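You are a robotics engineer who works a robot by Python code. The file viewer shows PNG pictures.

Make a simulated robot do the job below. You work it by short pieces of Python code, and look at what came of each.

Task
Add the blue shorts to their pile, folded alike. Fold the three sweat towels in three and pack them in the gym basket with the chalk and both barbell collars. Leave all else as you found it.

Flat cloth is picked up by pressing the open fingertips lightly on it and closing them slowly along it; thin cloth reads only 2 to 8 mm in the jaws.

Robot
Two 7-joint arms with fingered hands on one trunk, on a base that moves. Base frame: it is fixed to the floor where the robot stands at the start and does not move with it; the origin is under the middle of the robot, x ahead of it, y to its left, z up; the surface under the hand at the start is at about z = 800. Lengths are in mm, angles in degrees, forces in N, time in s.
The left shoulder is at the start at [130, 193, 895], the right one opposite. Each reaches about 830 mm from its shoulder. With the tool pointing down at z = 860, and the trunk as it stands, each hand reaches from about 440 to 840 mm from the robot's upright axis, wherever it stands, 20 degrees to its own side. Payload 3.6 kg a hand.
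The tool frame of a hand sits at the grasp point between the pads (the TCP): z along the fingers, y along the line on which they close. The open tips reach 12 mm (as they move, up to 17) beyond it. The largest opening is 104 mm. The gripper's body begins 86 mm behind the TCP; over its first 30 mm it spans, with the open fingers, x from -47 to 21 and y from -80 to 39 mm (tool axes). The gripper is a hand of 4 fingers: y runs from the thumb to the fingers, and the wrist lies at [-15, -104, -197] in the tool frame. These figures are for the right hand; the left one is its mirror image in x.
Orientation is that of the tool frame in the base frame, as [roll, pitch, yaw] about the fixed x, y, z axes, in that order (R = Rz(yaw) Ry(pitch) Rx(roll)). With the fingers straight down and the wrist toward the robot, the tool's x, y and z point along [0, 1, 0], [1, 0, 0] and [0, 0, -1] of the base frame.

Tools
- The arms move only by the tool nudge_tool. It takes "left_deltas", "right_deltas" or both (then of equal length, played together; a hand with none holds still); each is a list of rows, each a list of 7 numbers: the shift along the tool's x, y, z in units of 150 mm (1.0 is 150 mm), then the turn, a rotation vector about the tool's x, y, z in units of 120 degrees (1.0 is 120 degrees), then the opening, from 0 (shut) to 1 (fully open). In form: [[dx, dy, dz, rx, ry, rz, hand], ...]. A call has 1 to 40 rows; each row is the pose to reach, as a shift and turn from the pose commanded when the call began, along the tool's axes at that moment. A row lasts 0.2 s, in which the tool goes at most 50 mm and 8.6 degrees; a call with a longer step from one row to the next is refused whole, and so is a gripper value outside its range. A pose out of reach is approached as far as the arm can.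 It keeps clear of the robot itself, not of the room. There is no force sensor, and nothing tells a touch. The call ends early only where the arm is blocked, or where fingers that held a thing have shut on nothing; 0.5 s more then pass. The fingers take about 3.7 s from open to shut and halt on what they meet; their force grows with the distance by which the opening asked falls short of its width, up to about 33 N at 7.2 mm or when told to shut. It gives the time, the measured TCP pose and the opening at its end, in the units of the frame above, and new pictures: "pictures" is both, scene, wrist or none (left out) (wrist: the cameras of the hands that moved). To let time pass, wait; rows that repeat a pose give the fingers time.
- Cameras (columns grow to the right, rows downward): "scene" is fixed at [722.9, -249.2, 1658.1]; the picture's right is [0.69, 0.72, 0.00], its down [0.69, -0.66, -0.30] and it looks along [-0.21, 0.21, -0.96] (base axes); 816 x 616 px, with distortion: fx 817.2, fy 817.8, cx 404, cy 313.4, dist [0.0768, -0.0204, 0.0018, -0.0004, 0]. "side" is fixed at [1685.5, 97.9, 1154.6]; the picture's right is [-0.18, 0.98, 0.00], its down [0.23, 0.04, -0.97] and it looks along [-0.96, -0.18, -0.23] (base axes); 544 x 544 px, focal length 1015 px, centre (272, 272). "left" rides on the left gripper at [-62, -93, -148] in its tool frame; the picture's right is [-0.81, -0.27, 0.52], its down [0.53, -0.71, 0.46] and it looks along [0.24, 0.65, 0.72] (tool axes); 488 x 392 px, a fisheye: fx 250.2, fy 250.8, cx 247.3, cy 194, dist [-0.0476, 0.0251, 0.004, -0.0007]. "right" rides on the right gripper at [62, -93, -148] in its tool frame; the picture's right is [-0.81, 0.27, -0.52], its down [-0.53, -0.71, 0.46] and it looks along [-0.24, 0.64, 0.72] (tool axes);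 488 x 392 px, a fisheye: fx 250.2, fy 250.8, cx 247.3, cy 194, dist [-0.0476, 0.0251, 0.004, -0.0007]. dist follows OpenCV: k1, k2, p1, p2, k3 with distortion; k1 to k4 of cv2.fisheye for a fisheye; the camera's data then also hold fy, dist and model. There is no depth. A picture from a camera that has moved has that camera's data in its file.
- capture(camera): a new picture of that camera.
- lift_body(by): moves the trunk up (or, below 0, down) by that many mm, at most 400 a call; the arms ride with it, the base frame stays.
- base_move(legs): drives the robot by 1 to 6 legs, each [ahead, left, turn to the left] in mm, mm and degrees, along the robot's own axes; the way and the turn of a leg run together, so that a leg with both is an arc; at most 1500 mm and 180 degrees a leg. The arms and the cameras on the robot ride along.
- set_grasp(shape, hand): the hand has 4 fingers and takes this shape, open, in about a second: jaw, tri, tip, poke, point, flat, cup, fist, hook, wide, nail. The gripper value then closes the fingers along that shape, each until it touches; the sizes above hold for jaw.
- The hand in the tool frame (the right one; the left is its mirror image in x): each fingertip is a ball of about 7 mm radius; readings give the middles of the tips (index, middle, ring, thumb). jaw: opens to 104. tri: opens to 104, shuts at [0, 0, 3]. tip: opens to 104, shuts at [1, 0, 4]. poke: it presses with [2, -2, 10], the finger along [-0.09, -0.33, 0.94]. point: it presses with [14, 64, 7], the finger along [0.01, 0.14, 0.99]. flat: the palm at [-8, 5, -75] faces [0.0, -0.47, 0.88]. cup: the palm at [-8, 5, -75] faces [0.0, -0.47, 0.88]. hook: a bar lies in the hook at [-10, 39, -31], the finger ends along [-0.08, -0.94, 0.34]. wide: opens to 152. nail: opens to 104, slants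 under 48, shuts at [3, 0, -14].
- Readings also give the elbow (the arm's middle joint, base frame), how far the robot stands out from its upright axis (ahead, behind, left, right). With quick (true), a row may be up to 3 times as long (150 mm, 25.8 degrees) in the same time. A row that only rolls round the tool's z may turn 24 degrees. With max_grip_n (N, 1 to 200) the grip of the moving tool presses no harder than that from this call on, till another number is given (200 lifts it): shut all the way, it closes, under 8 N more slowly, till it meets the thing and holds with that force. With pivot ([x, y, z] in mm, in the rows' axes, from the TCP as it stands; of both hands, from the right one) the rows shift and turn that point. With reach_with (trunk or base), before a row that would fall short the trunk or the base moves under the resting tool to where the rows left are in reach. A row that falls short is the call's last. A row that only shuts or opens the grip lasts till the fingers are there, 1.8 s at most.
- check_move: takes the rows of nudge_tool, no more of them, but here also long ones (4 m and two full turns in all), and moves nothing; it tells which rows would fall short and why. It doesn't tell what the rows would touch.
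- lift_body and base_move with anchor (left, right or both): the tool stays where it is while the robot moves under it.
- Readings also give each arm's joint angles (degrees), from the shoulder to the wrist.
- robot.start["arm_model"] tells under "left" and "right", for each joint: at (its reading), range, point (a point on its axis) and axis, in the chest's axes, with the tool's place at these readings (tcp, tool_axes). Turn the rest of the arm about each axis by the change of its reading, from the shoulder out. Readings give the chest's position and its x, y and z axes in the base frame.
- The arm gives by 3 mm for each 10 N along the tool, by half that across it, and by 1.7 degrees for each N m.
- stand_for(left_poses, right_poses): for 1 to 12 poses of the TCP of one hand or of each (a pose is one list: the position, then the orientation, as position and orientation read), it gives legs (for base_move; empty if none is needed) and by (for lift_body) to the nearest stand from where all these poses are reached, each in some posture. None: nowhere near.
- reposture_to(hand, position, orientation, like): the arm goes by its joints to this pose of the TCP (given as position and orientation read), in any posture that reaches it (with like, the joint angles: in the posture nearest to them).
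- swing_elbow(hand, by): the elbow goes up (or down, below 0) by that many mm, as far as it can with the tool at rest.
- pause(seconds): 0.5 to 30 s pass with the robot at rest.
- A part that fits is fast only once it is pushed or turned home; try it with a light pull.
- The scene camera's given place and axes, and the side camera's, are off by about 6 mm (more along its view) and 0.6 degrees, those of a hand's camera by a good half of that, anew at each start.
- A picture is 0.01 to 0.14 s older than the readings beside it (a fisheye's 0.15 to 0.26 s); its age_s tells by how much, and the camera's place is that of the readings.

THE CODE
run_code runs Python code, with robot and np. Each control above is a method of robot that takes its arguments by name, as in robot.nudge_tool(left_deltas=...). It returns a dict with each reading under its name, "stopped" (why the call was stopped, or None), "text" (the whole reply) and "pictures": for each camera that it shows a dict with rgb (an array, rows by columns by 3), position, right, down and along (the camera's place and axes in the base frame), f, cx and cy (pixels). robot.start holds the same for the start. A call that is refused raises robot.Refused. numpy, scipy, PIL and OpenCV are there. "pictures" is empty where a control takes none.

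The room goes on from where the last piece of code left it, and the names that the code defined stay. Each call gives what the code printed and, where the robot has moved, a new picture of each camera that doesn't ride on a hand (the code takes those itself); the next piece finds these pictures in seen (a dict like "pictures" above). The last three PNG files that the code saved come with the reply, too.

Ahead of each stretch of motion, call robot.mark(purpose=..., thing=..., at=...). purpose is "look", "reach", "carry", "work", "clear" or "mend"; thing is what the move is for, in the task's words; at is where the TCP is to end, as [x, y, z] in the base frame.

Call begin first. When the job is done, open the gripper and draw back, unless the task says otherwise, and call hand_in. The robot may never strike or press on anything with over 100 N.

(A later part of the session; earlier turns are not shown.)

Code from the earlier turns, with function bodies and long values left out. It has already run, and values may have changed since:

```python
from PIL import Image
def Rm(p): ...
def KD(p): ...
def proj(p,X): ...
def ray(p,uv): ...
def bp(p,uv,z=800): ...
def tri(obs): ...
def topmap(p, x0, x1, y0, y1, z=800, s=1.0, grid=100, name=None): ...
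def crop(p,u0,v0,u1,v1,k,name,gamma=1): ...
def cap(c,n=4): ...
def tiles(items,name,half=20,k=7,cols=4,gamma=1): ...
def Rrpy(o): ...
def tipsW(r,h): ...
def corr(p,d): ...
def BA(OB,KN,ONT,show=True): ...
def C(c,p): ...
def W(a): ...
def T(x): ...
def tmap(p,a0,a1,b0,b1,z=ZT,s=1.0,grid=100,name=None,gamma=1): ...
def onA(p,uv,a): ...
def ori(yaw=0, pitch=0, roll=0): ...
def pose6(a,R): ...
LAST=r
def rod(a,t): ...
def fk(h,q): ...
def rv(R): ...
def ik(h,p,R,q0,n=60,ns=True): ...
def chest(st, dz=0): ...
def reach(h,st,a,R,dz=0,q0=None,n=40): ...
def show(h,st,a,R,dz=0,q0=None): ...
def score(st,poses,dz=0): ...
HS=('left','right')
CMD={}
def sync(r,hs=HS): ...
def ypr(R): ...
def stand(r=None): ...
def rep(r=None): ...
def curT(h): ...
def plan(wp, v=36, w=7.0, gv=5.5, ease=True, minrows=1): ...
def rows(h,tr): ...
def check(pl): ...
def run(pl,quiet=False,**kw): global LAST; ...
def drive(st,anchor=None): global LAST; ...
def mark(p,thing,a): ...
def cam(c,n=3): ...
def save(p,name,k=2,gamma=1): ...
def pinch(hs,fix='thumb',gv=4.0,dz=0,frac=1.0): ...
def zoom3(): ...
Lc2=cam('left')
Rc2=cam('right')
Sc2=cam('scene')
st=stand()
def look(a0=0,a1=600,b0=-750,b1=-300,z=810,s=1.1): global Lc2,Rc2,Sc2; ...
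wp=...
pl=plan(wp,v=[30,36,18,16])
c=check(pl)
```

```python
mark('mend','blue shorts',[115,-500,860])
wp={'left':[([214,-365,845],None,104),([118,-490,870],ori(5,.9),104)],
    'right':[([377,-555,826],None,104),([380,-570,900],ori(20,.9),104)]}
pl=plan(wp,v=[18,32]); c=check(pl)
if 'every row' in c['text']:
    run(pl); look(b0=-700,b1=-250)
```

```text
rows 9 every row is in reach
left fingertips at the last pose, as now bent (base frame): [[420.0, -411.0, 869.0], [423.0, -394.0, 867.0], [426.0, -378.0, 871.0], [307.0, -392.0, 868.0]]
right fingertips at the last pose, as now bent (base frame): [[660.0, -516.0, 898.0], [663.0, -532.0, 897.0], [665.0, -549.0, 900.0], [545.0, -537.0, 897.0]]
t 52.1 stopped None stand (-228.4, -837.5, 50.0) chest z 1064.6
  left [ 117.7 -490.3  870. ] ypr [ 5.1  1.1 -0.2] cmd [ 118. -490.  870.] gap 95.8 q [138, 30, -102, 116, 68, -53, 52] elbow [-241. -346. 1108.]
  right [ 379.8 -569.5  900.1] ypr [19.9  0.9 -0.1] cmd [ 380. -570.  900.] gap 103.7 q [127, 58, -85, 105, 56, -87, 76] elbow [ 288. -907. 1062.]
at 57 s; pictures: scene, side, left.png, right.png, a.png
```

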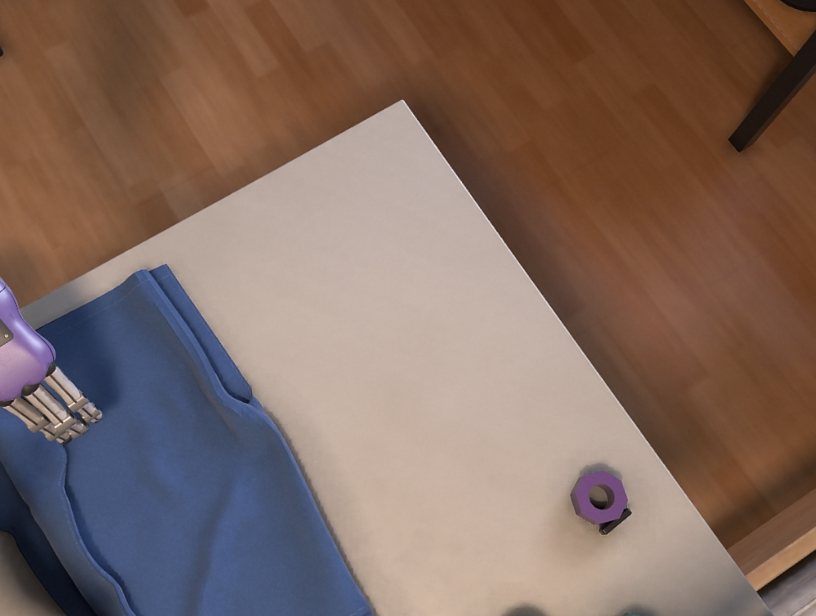

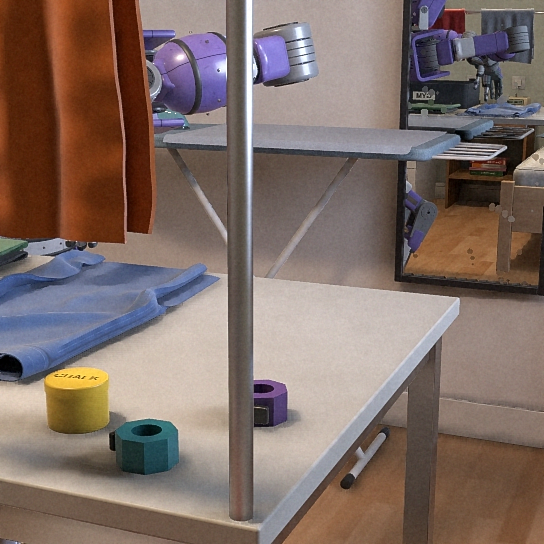

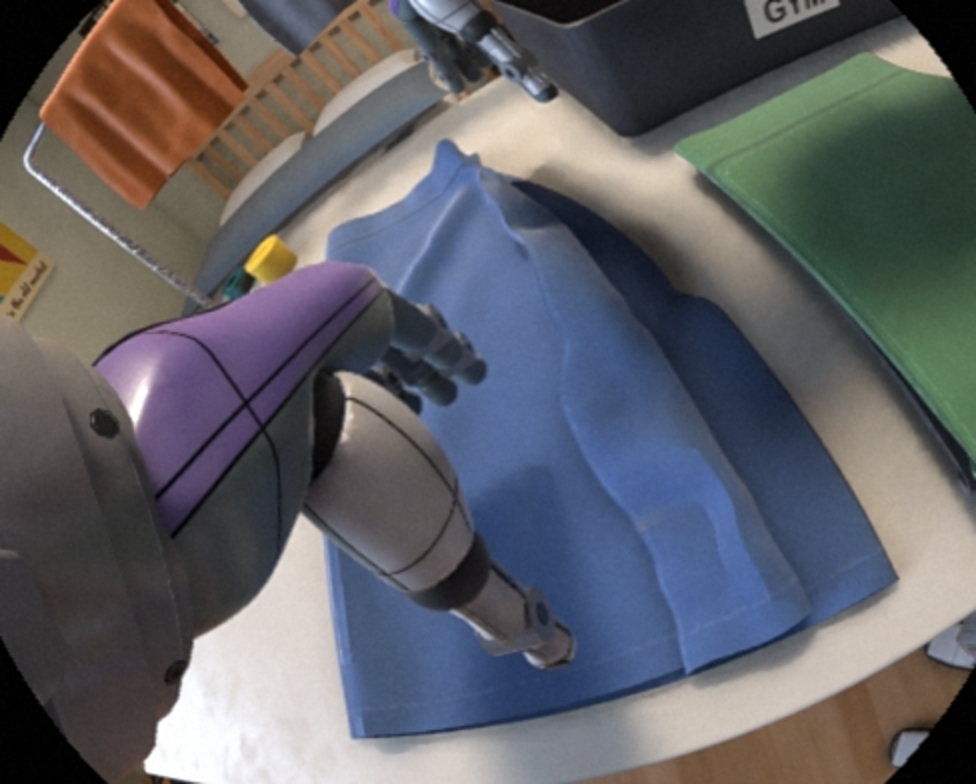

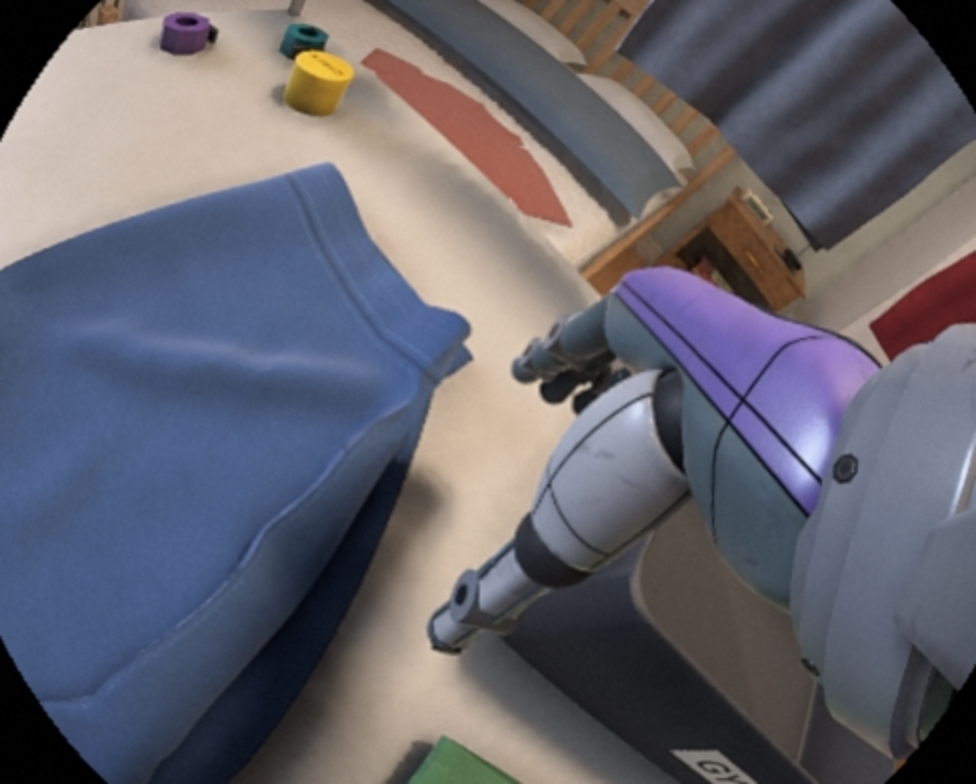

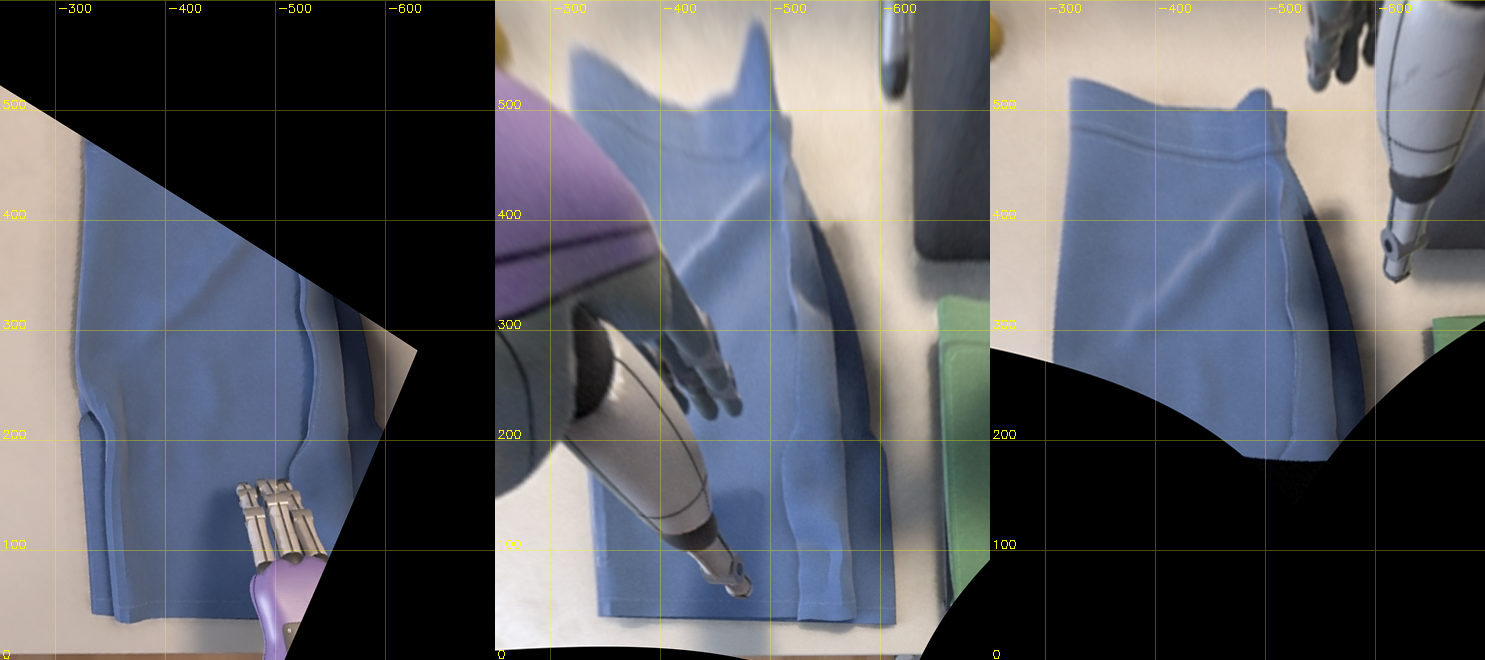

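```python
mark('mend','blue shorts',[119,-616,816])
wp={'left':[([121,-495,845],ori(5,.9),104),([121,-496,816],None,104),([119,-616,816],ori(3,.9),104)],
    'right':[([340,-492,848],ori(20,.9),104),([338,-490,816],None,104),([338,-580,816],ori(22,.9),104)]}
pl=plan(wp,v=[34,16,15]); c=check(pl)
if 'every row' in c['text']:
    run(pl); look(b0=-700,b1=-250)
```

```text
rows 15 every row is in reach
left fingertips at the last pose, as now bent (base frame): [[395.0, -536.0, 815.0], [398.0, -520.0, 813.0], [402.0, -504.0, 817.0], [280.0, -512.0, 813.0]]
right fingertips at the last pose, as now bent (base frame): [[616.0, -515.0, 814.0], [620.0, -532.0, 813.0], [623.0, -548.0, 816.0], [502.0, -540.0, 813.0]]
t 61.5 stopped None stand (-228.4, -837.4, 50.0) chest z 1066.6
  left [ 118.7 -616.2  815.9] ypr [ 2.9  0.9 -0.3] cmd [ 119. -616.  816.] gap 95.8 q [129, 14, -102, 123, 50, -64, 75] elbow [-157. -377. 1070.]
  right [ 338.  -579.2  816.3] ypr [22.2  1.1  0. ] cmd [ 338. -580.  816.] gap 103.7 q [119, 60, -91, 114, 47, -82, 86] elbow [ 286. -920. 1035.]
at 66 s; pictures: scene, side, left.png, right.png, a.png
```

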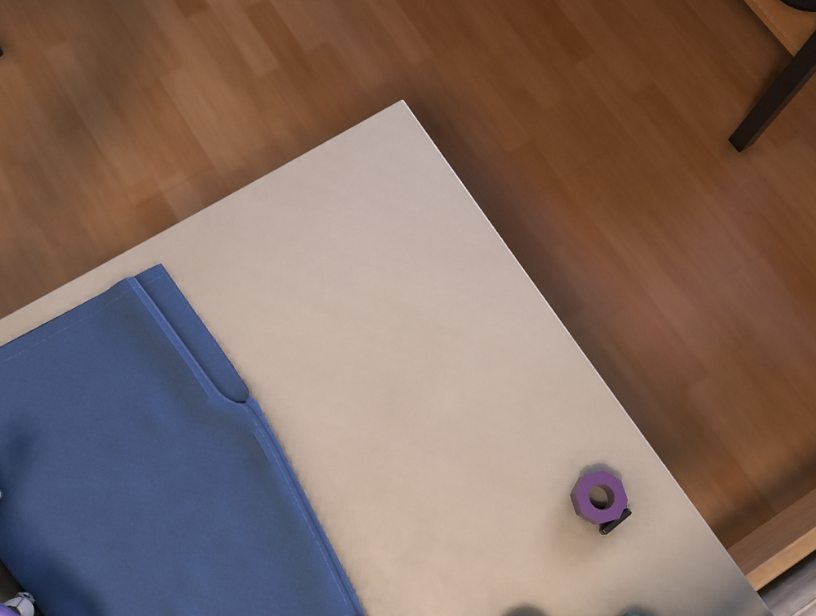

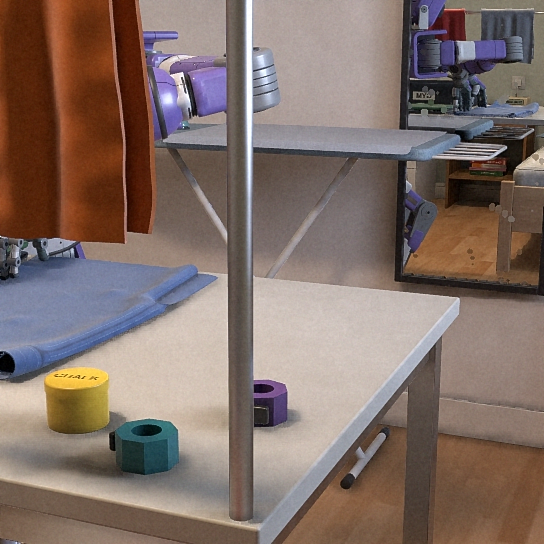

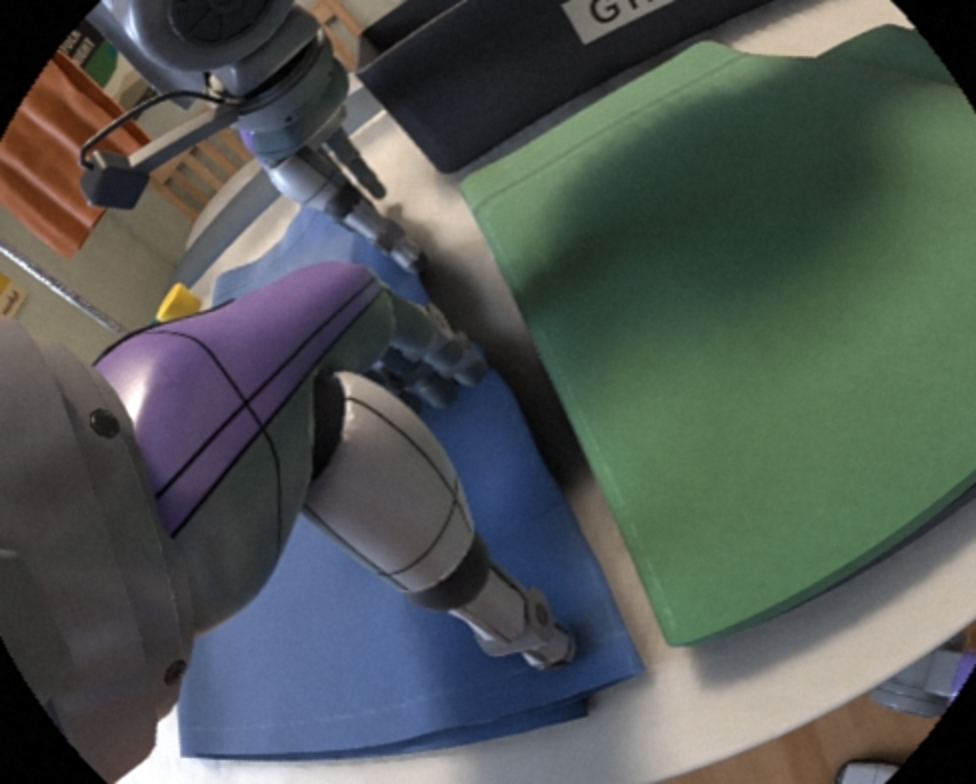

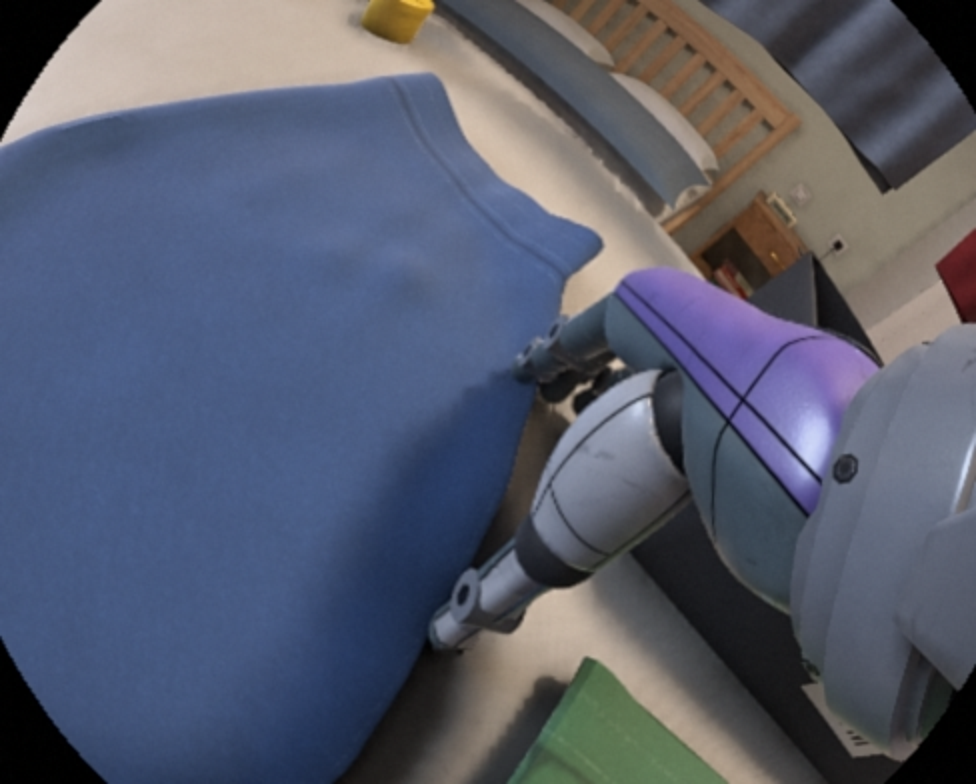

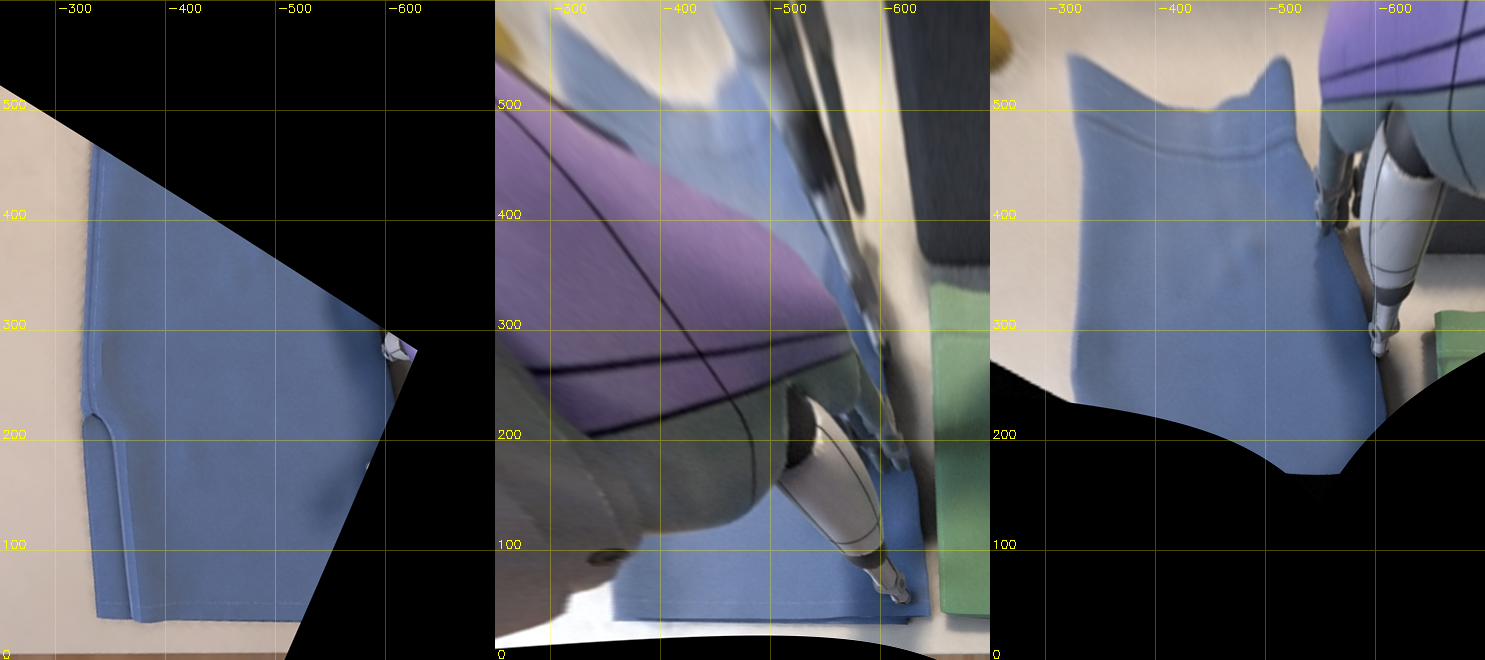

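```python
mark('clear','blue shorts',[170,-520,980])
wp={'left':[([119,-616,850],None,104),([150,-520,975],ori(25,5),90)],
    'right':[([338,-580,850],None,104),([400,-470,975],ori(38,5),90)]}
pl=plan(wp,v=[22,38]); c=check(pl)
if 'every row' in c['text']:
    run(pl); look(b0=-1050,b1=-300,s=.7,z=826)
    tmap(Lc2,-20,620,-1050,-300,z=826,s=1.5,name='a.png',gamma=.8)
```

```text
rows 8 every row is in reach
left fingertips at the last pose, as now bent (base frame): [[446.0, -426.0, 978.0], [443.0, -410.0, 976.0], [440.0, -394.0, 980.0], [330.0, -447.0, 968.0]]
right fingertips at the last pose, as now bent (base frame): [[693.0, -405.0, 977.0], [701.0, -420.0, 976.0], [708.0, -435.0, 979.0], [590.0, -462.0, 968.0]]
t 69.2 stopped None stand (-228.4, -837.5, 50.0) chest z 1066.7
  left [ 150.3 -519.8  975.1] ypr [24.9  4.8  0. ] cmd [ 150. -520.  975.] gap 90.9 q [145, 19, -90, 113, 70, -75, 74] elbow [-193. -378. 1159.]
  right [ 400.3 -468.5  975.7] ypr [38.1  4.9  0. ] cmd [ 400. -470.  975.] gap 91.4 q [134, 44, -83, 82, 62, -76, 51] elbow [ 280. -834. 1094.]
at 69 s; pictures: scene, side, left.png, right.png, a.png
```

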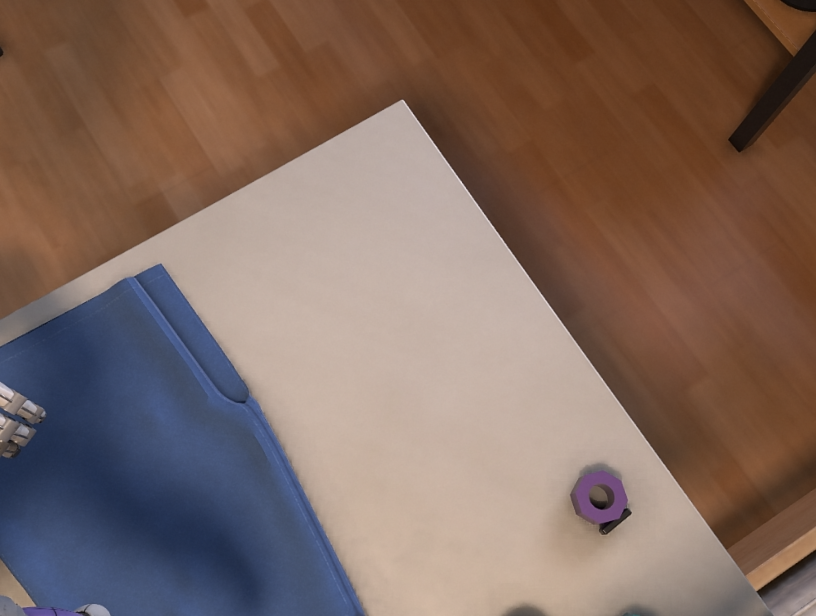

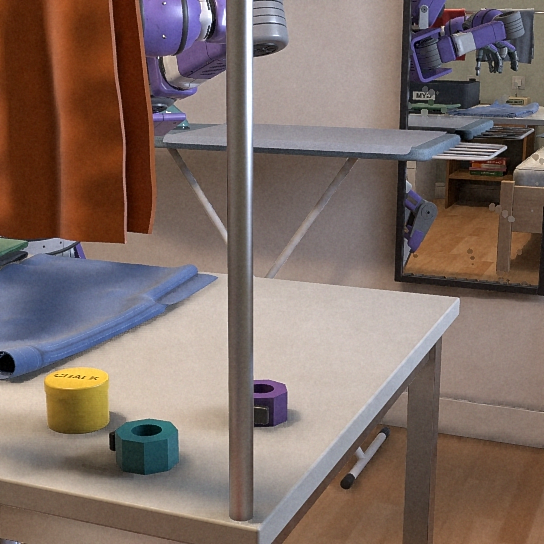

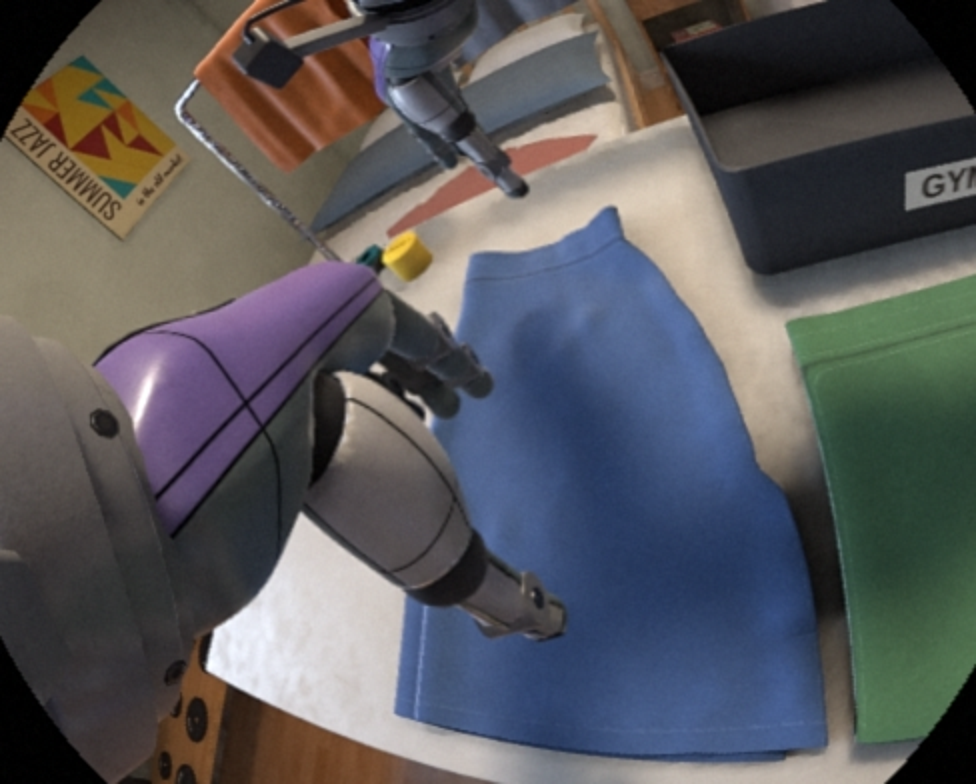

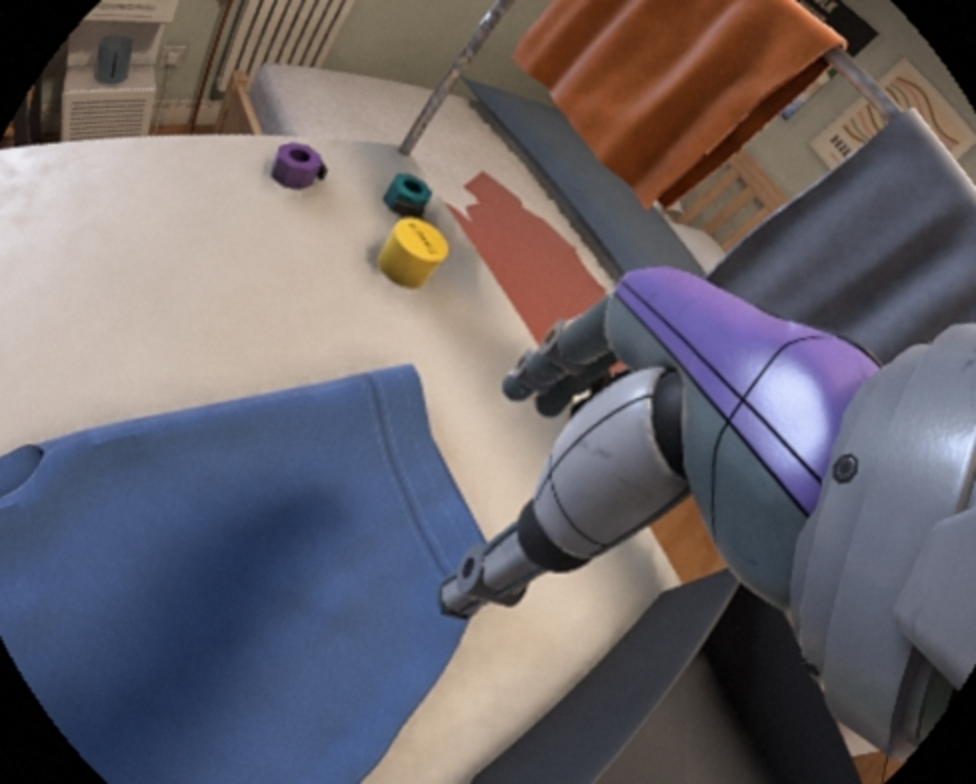

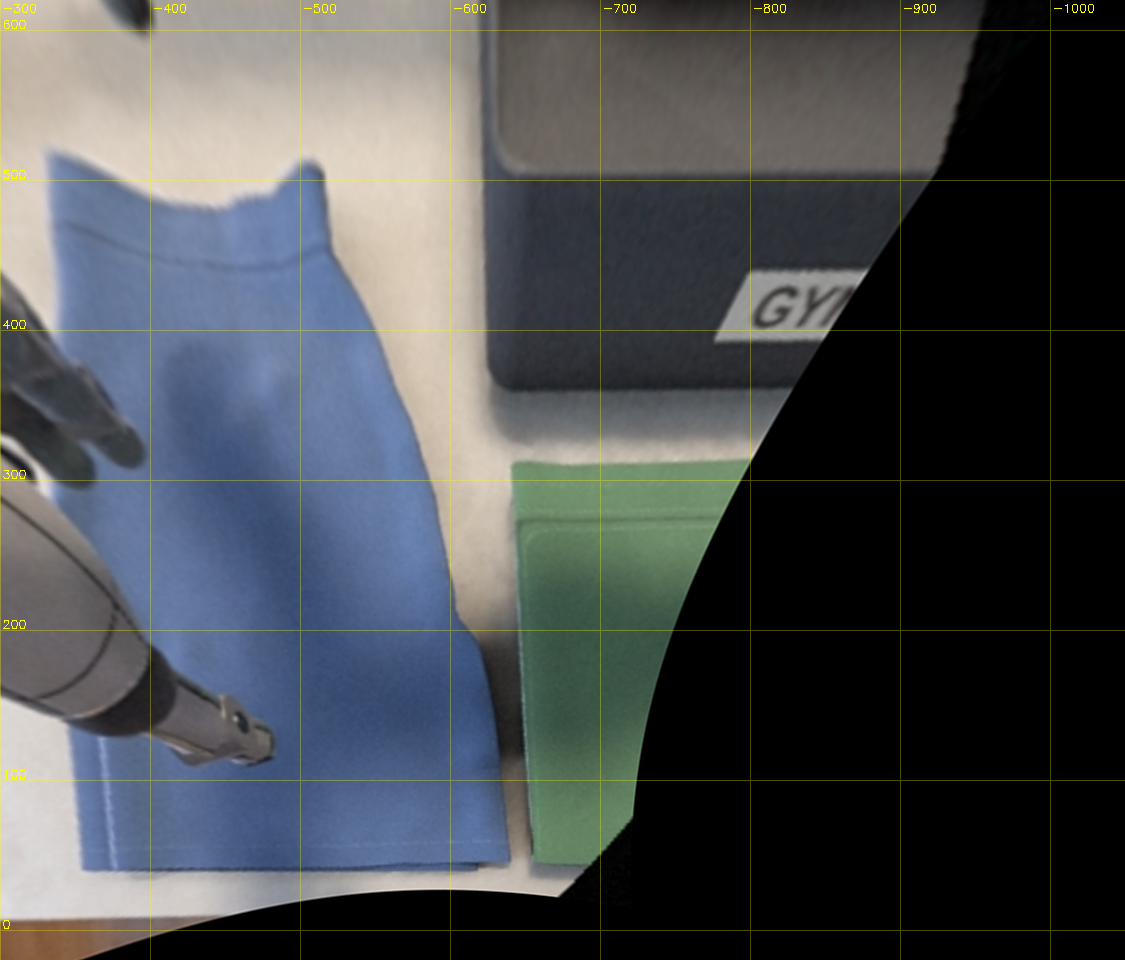

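```python
s3=(-450,-640,0)
show('left',s3,[235,-360,812],ori(0));show('right',s3,[235,-580,812],ori(0))
show('left',s3,[300,-690,1100],ori(0,15));show('right',s3,[300,-900,1100],ori(0,15))
show('left',s3,[60,-690,850],ori(0,30));show('right',s3,[60,-900,850],ori(0,30))
mark('reach','blue shorts',[235,-580,812])
drive(s3)
Lc3=cam('left',5);Rc3=cam('right',5)
save(Lc3,'left.png');save(Rc3,'right.png')
Image.fromarray(np.vstack([tmap(p,-20,420,-1080,-300,z=824,s=1.4,gamma=.8) for p in (Lc3,Rc3)])).save('a.png')
```

```text
left (-450, -640, 0) [235, -360, 812] err 0 q [113  49 -78  79  62 -59  35] margin 56 j6 elbow [-135. -231. 1011.]
right (-450, -640, 0) [235, -580, 812] err 0 q [117   4 -85  62  49 -71  63] margin 27 j2 elbow [ -47. -824. 1014.]
left (-450, -640, 0) [300, -690, 1100] err 0 q [142  -8 -71  32  52 -73  40] margin 15 j2 elbow [ -69. -519. 1153.]
right (-450, -640, 0) [300, -900, 1100] err 0 q [135  34 -62  58  60 -74  20] margin 35 j1 elbow [ -90. -984. 1114.]
left (-450, -640, 0) [60, -690, 850] err 0 q [ 124   13 -106  124   18 -105  111] margin 10 j6 elbow [ -47. -406. 1038.]
right (-450, -640, 0) [60, -900, 850] err 0 q [100  84 -85 141   3 -57  88] margin 3 j4 elbow [ -301. -1140.  1030.]
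t 72.4 stopped None stand (-450.3, -637.5, 0.5) chest z 1066.7
  left [  34.9 -725.1  975.1] ypr [-24.8   4.9   0.1] cmd [  34.9 -725.1  975.1] gap 91.2 q [145, 19, -90, 113, 70, -75, 74] elbow [ -79. -371. 1159.]
  right [ 235.3 -883.   974.6] ypr [-11.6   5.1   0.1] cmd [ 235.3 -883.   974.6] gap 89.6 q [133, 45, -83, 83, 62, -76, 51] elbow [ -121. -1029.  1094.]
at 72 s; pictures: scene, side, left.png, right.png, a.png
```

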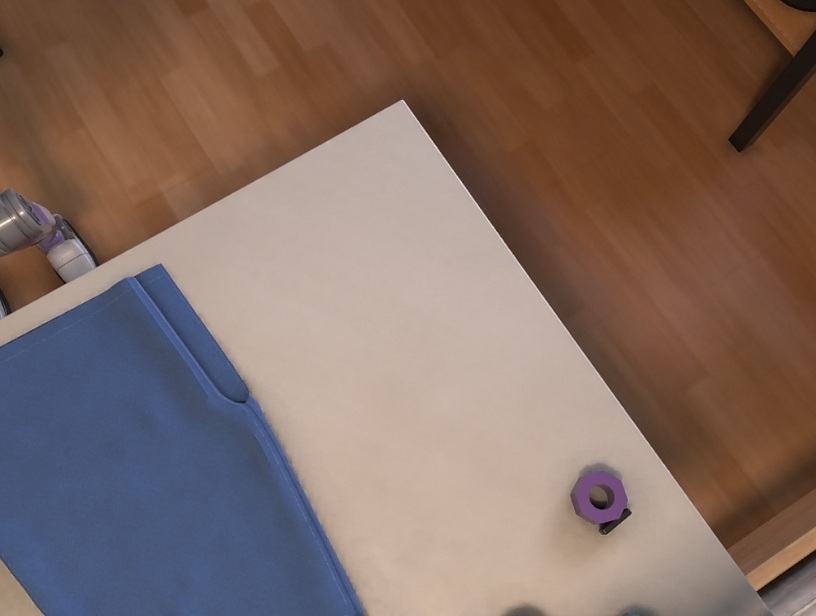

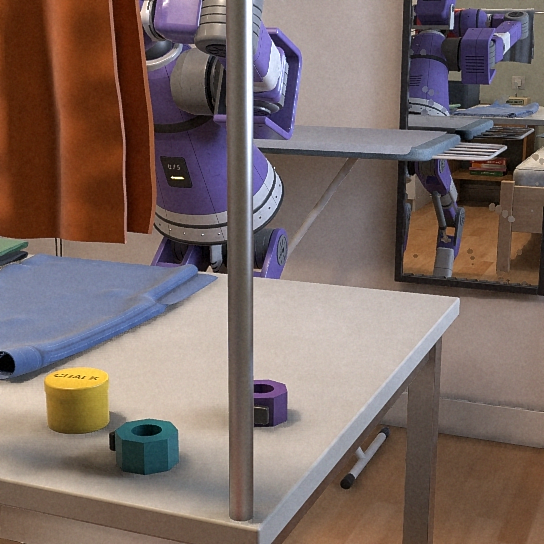

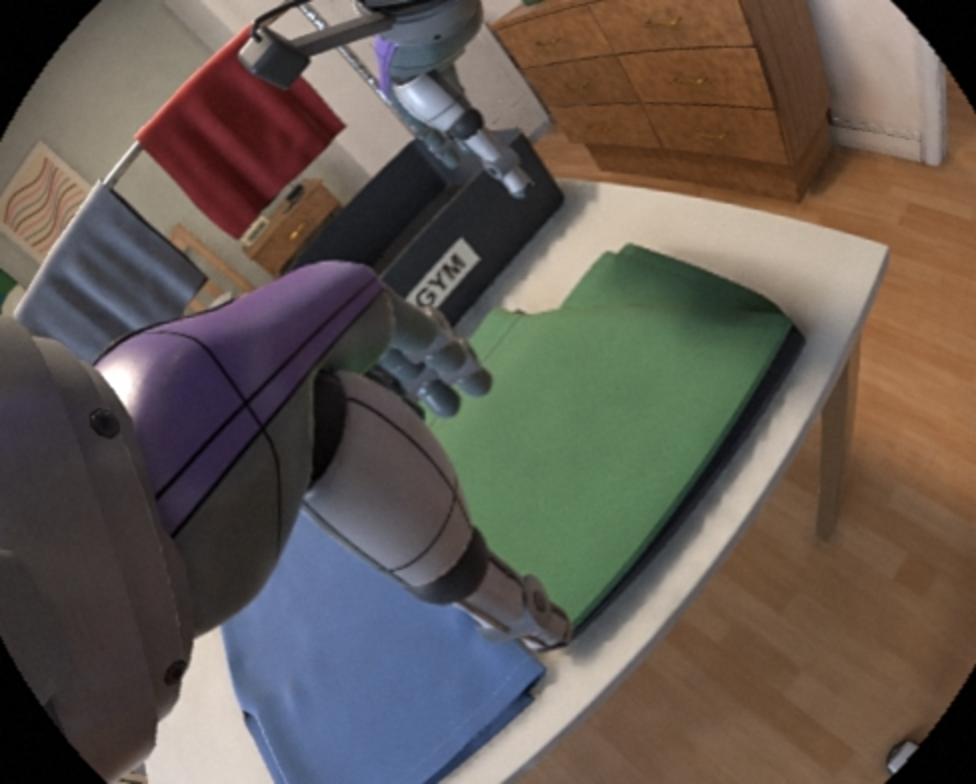

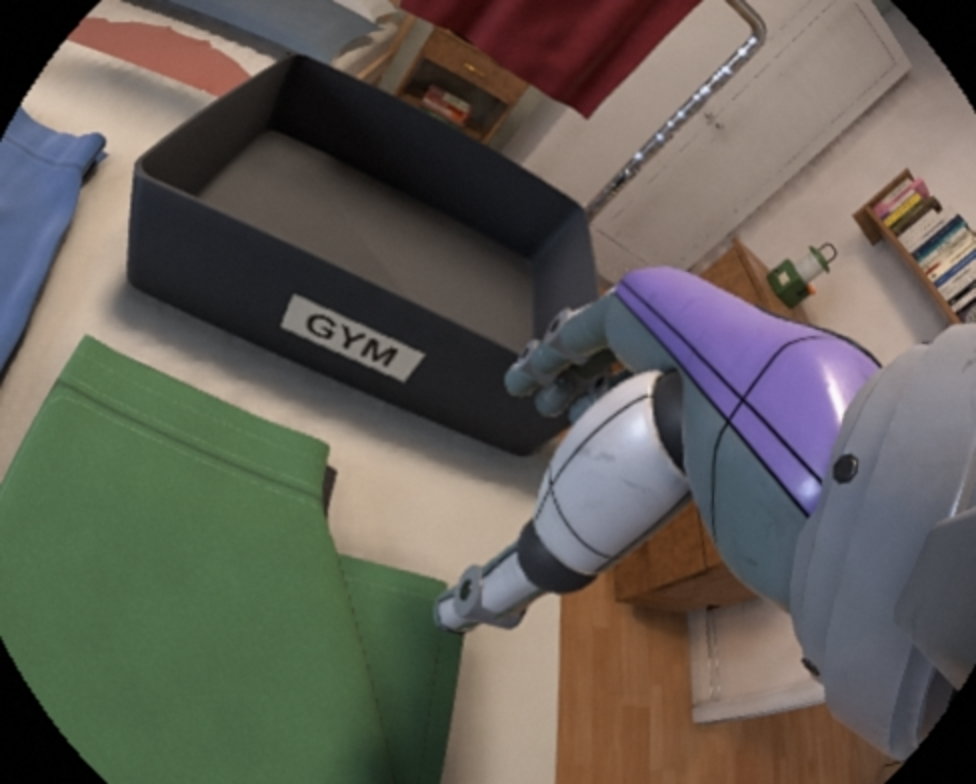

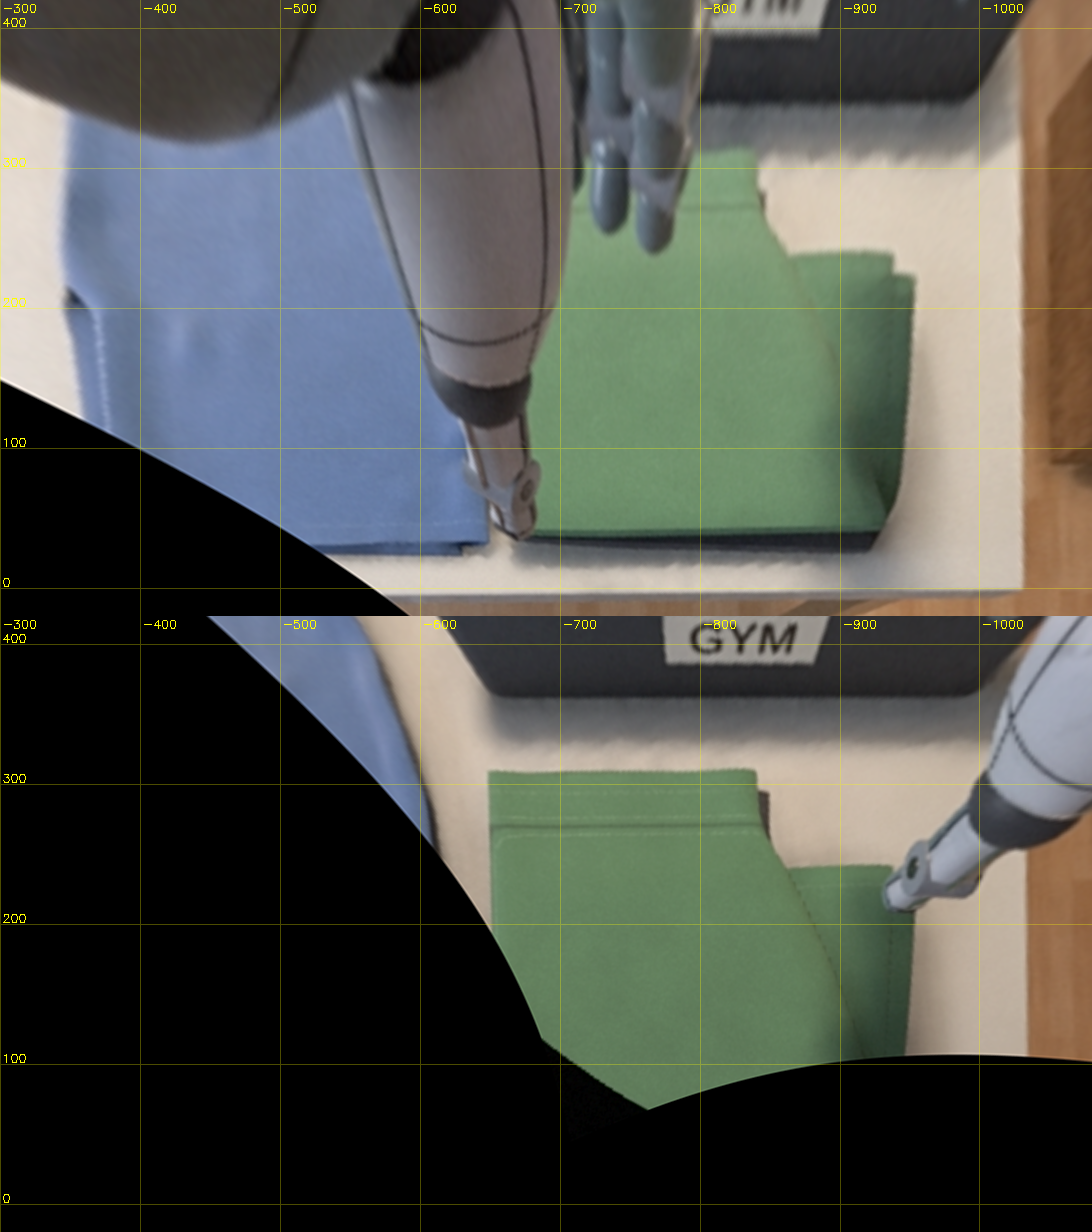

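```python
mark('reach','blue shorts',[250,-560,812])
RL=ori(-6,1.2,-4);RR=ori(6,1.2,4)
wp={'left':[([215,-450,910],ori(-10,2,-3),76),([250,-378,850],RL,72),([250,-378,811.5],RL,72)],
    'right':[([248,-650,915],ori(0,2,3),76),([250,-562,850],RR,72),([250,-562,811.5],RR,72)]}
pl=plan(wp,v=[42,34,14]); c=check(pl)
if 'every row' in c['text']:
    run(pl)
    for h in HS: print(T(tipsW(LAST,h)).tolist())
    look(b0=-700,b1=-250)
```

```text
rows 16 every row is in reach
left fingertips at the last pose, as now bent (base frame): [[563.0, -337.0, 809.0], [568.0, -321.0, 808.0], [574.0, -306.0, 811.0], [465.0, -299.0, 807.0]]
right fingertips at the last pose, as now bent (base frame): [[529.0, -494.0, 809.0], [528.0, -511.0, 808.0], [527.0, -528.0, 811.0], [425.0, -490.0, 808.0]]
t 76.1 stopped None stand (-450.5, -637.3, 0.5) chest z 1069.7
  left [ 250.1 -377.3  815.5] ypr [-5.8  1.4 -4.2] cmd [ 250.  -378.   811.5] gap 71.4 q [121, 45, -93, 70, 78, -46, 26] elbow [-127. -244. 1041.]
  right [ 249.2 -561.5  815. ] ypr [6.3 1.3 4. ] cmd [ 250.  -562.   811.5] gap 71.4 q [118, 2, -87, 55, 55, -60, 56] elbow [ -52. -813. 1022.]
[[292.9, -388.3, 812.8], [294.3, -371.2, 811.4], [296.1, -355.2, 814.3], [205.3, -373.4, 811.7]]
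[[291.0, -551.1, 812.7], [294.6, -566.8, 811.7], [294.9, -583.7, 814.1], [205.8, -566.0, 810.8]]
at 76 s; pictures: scene, side, left.png, right.png, a.png
```

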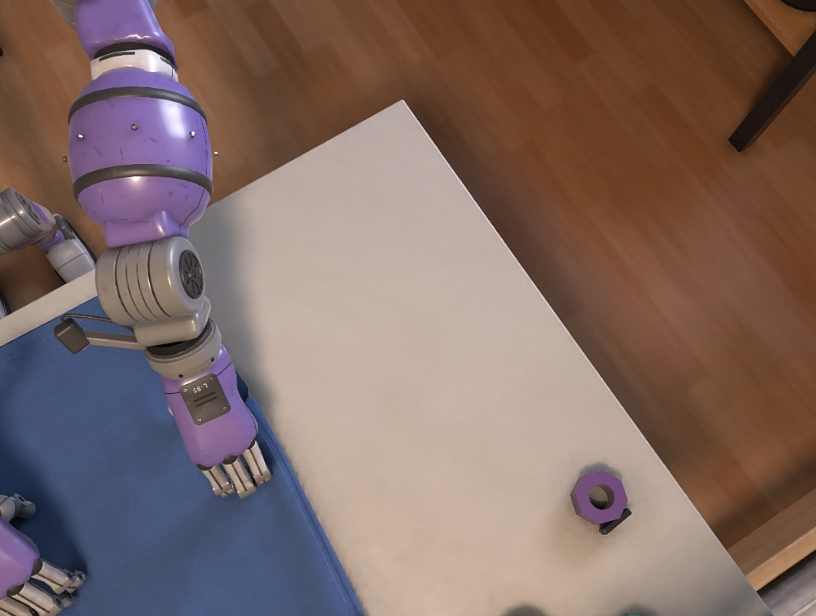

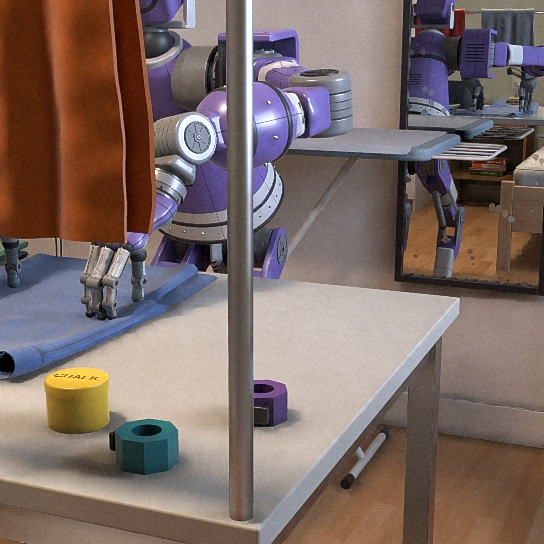

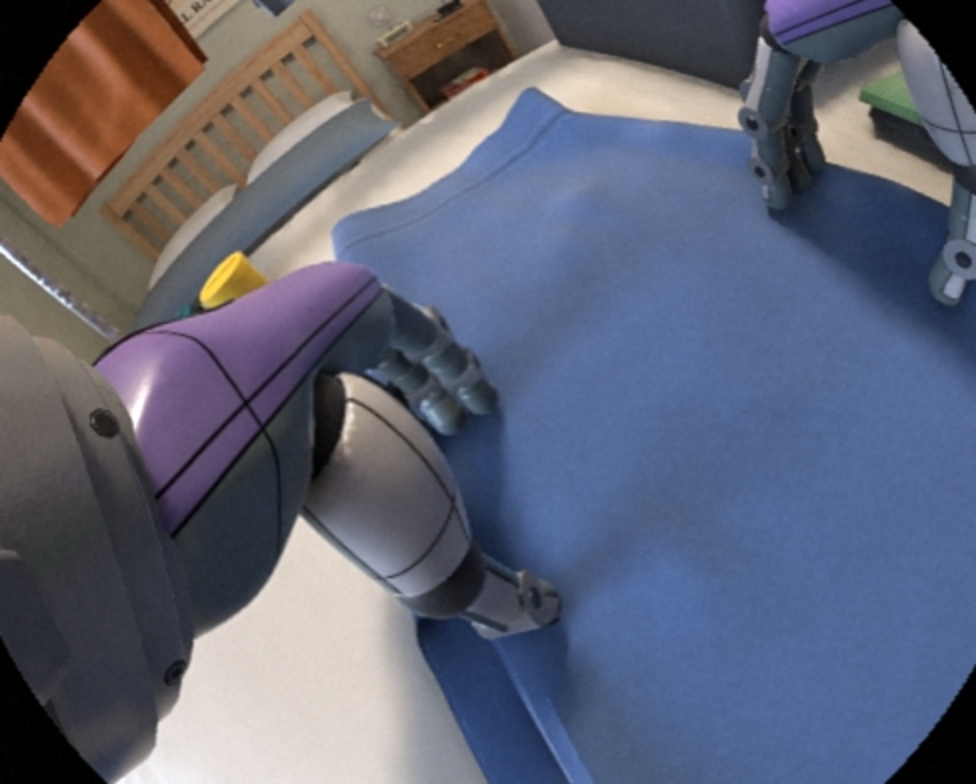

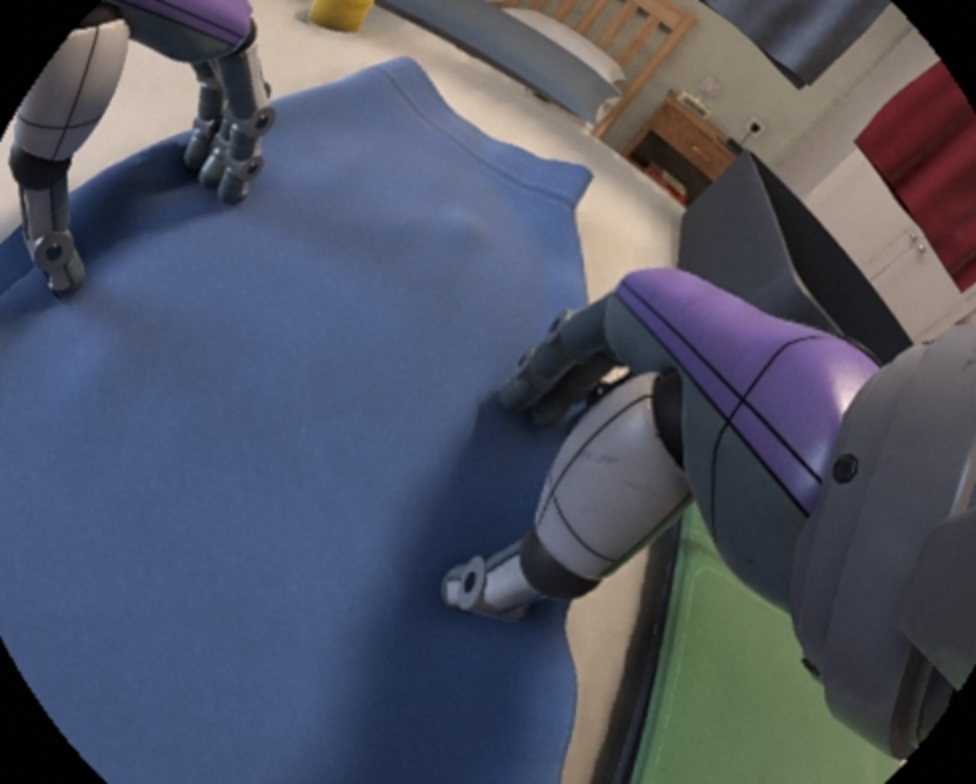

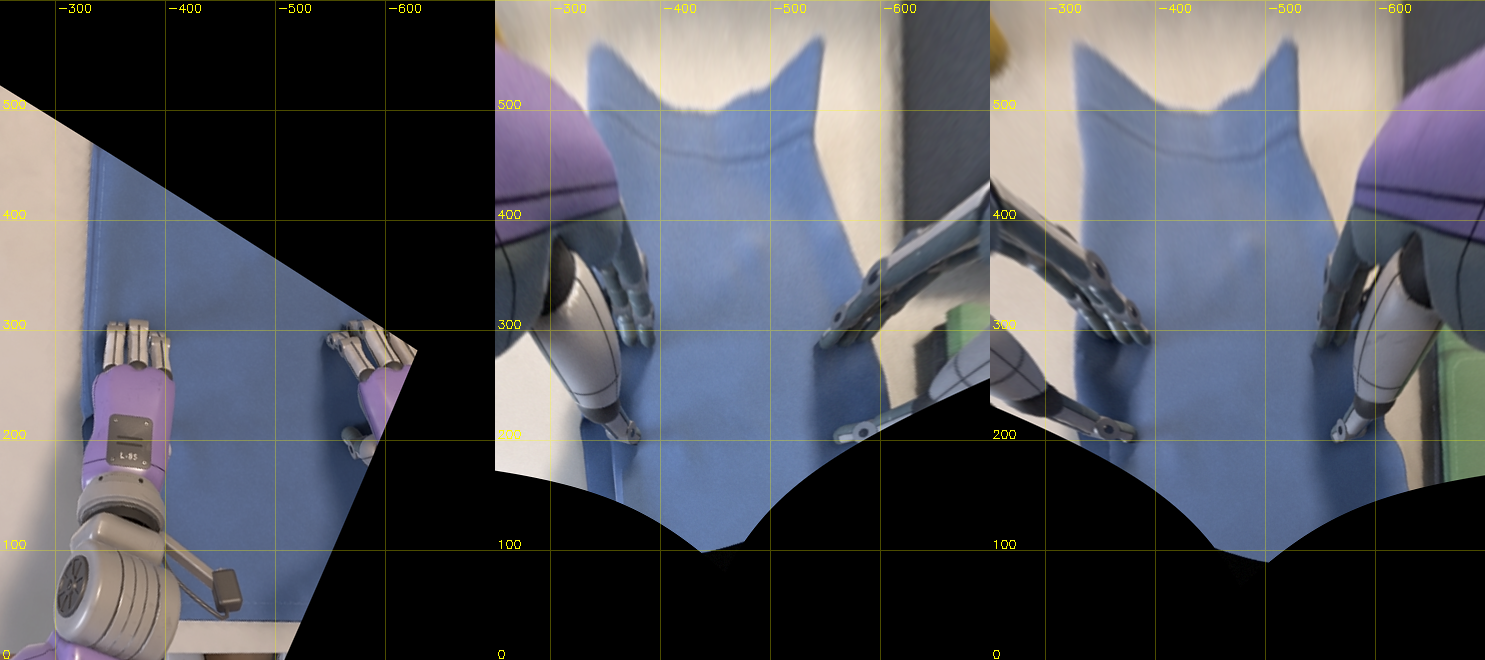

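```python
mark('work','blue shorts',[250,-562,812])
pinch(HS,fix=None)
for h in HS: print(LAST[h+'_fingertips'])
look(b0=-700,b1=-250)
```

```text
t 84.6 stopped None stand (-450.5, -637.3, 0.5) chest z 1069.6
  left [ 250.8 -378.2  816.4] ypr [-6.   1.8 -3.9] cmd [ 250.  -378.   811.5] gap 9.3 q [121, 45, -93, 70, 77, -46, 26] elbow [-127. -244. 1041.]
  right [ 249.  -560.5  815.3] ypr [6.4 1.6 4.1] cmd [ 250.  -562.   811.5] gap 7.4 q [118, 2, -87, 55, 54, -60, 56] elbow [ -52. -813. 1021.]
[[-4.0, 12.7, 4.7], [10.3, 13.3, 3.9], [26.9, 10.0, 1.3], [0.1, -5.0, -0.1]]
[[7.8, 12.8, 3.8], [-11.7, 12.7, 3.7], [-28.4, 7.0, 1.4], [3.0, -5.1, 1.5]]
at 85 s; pictures: scene, side, left.png, right.png, a.png
```

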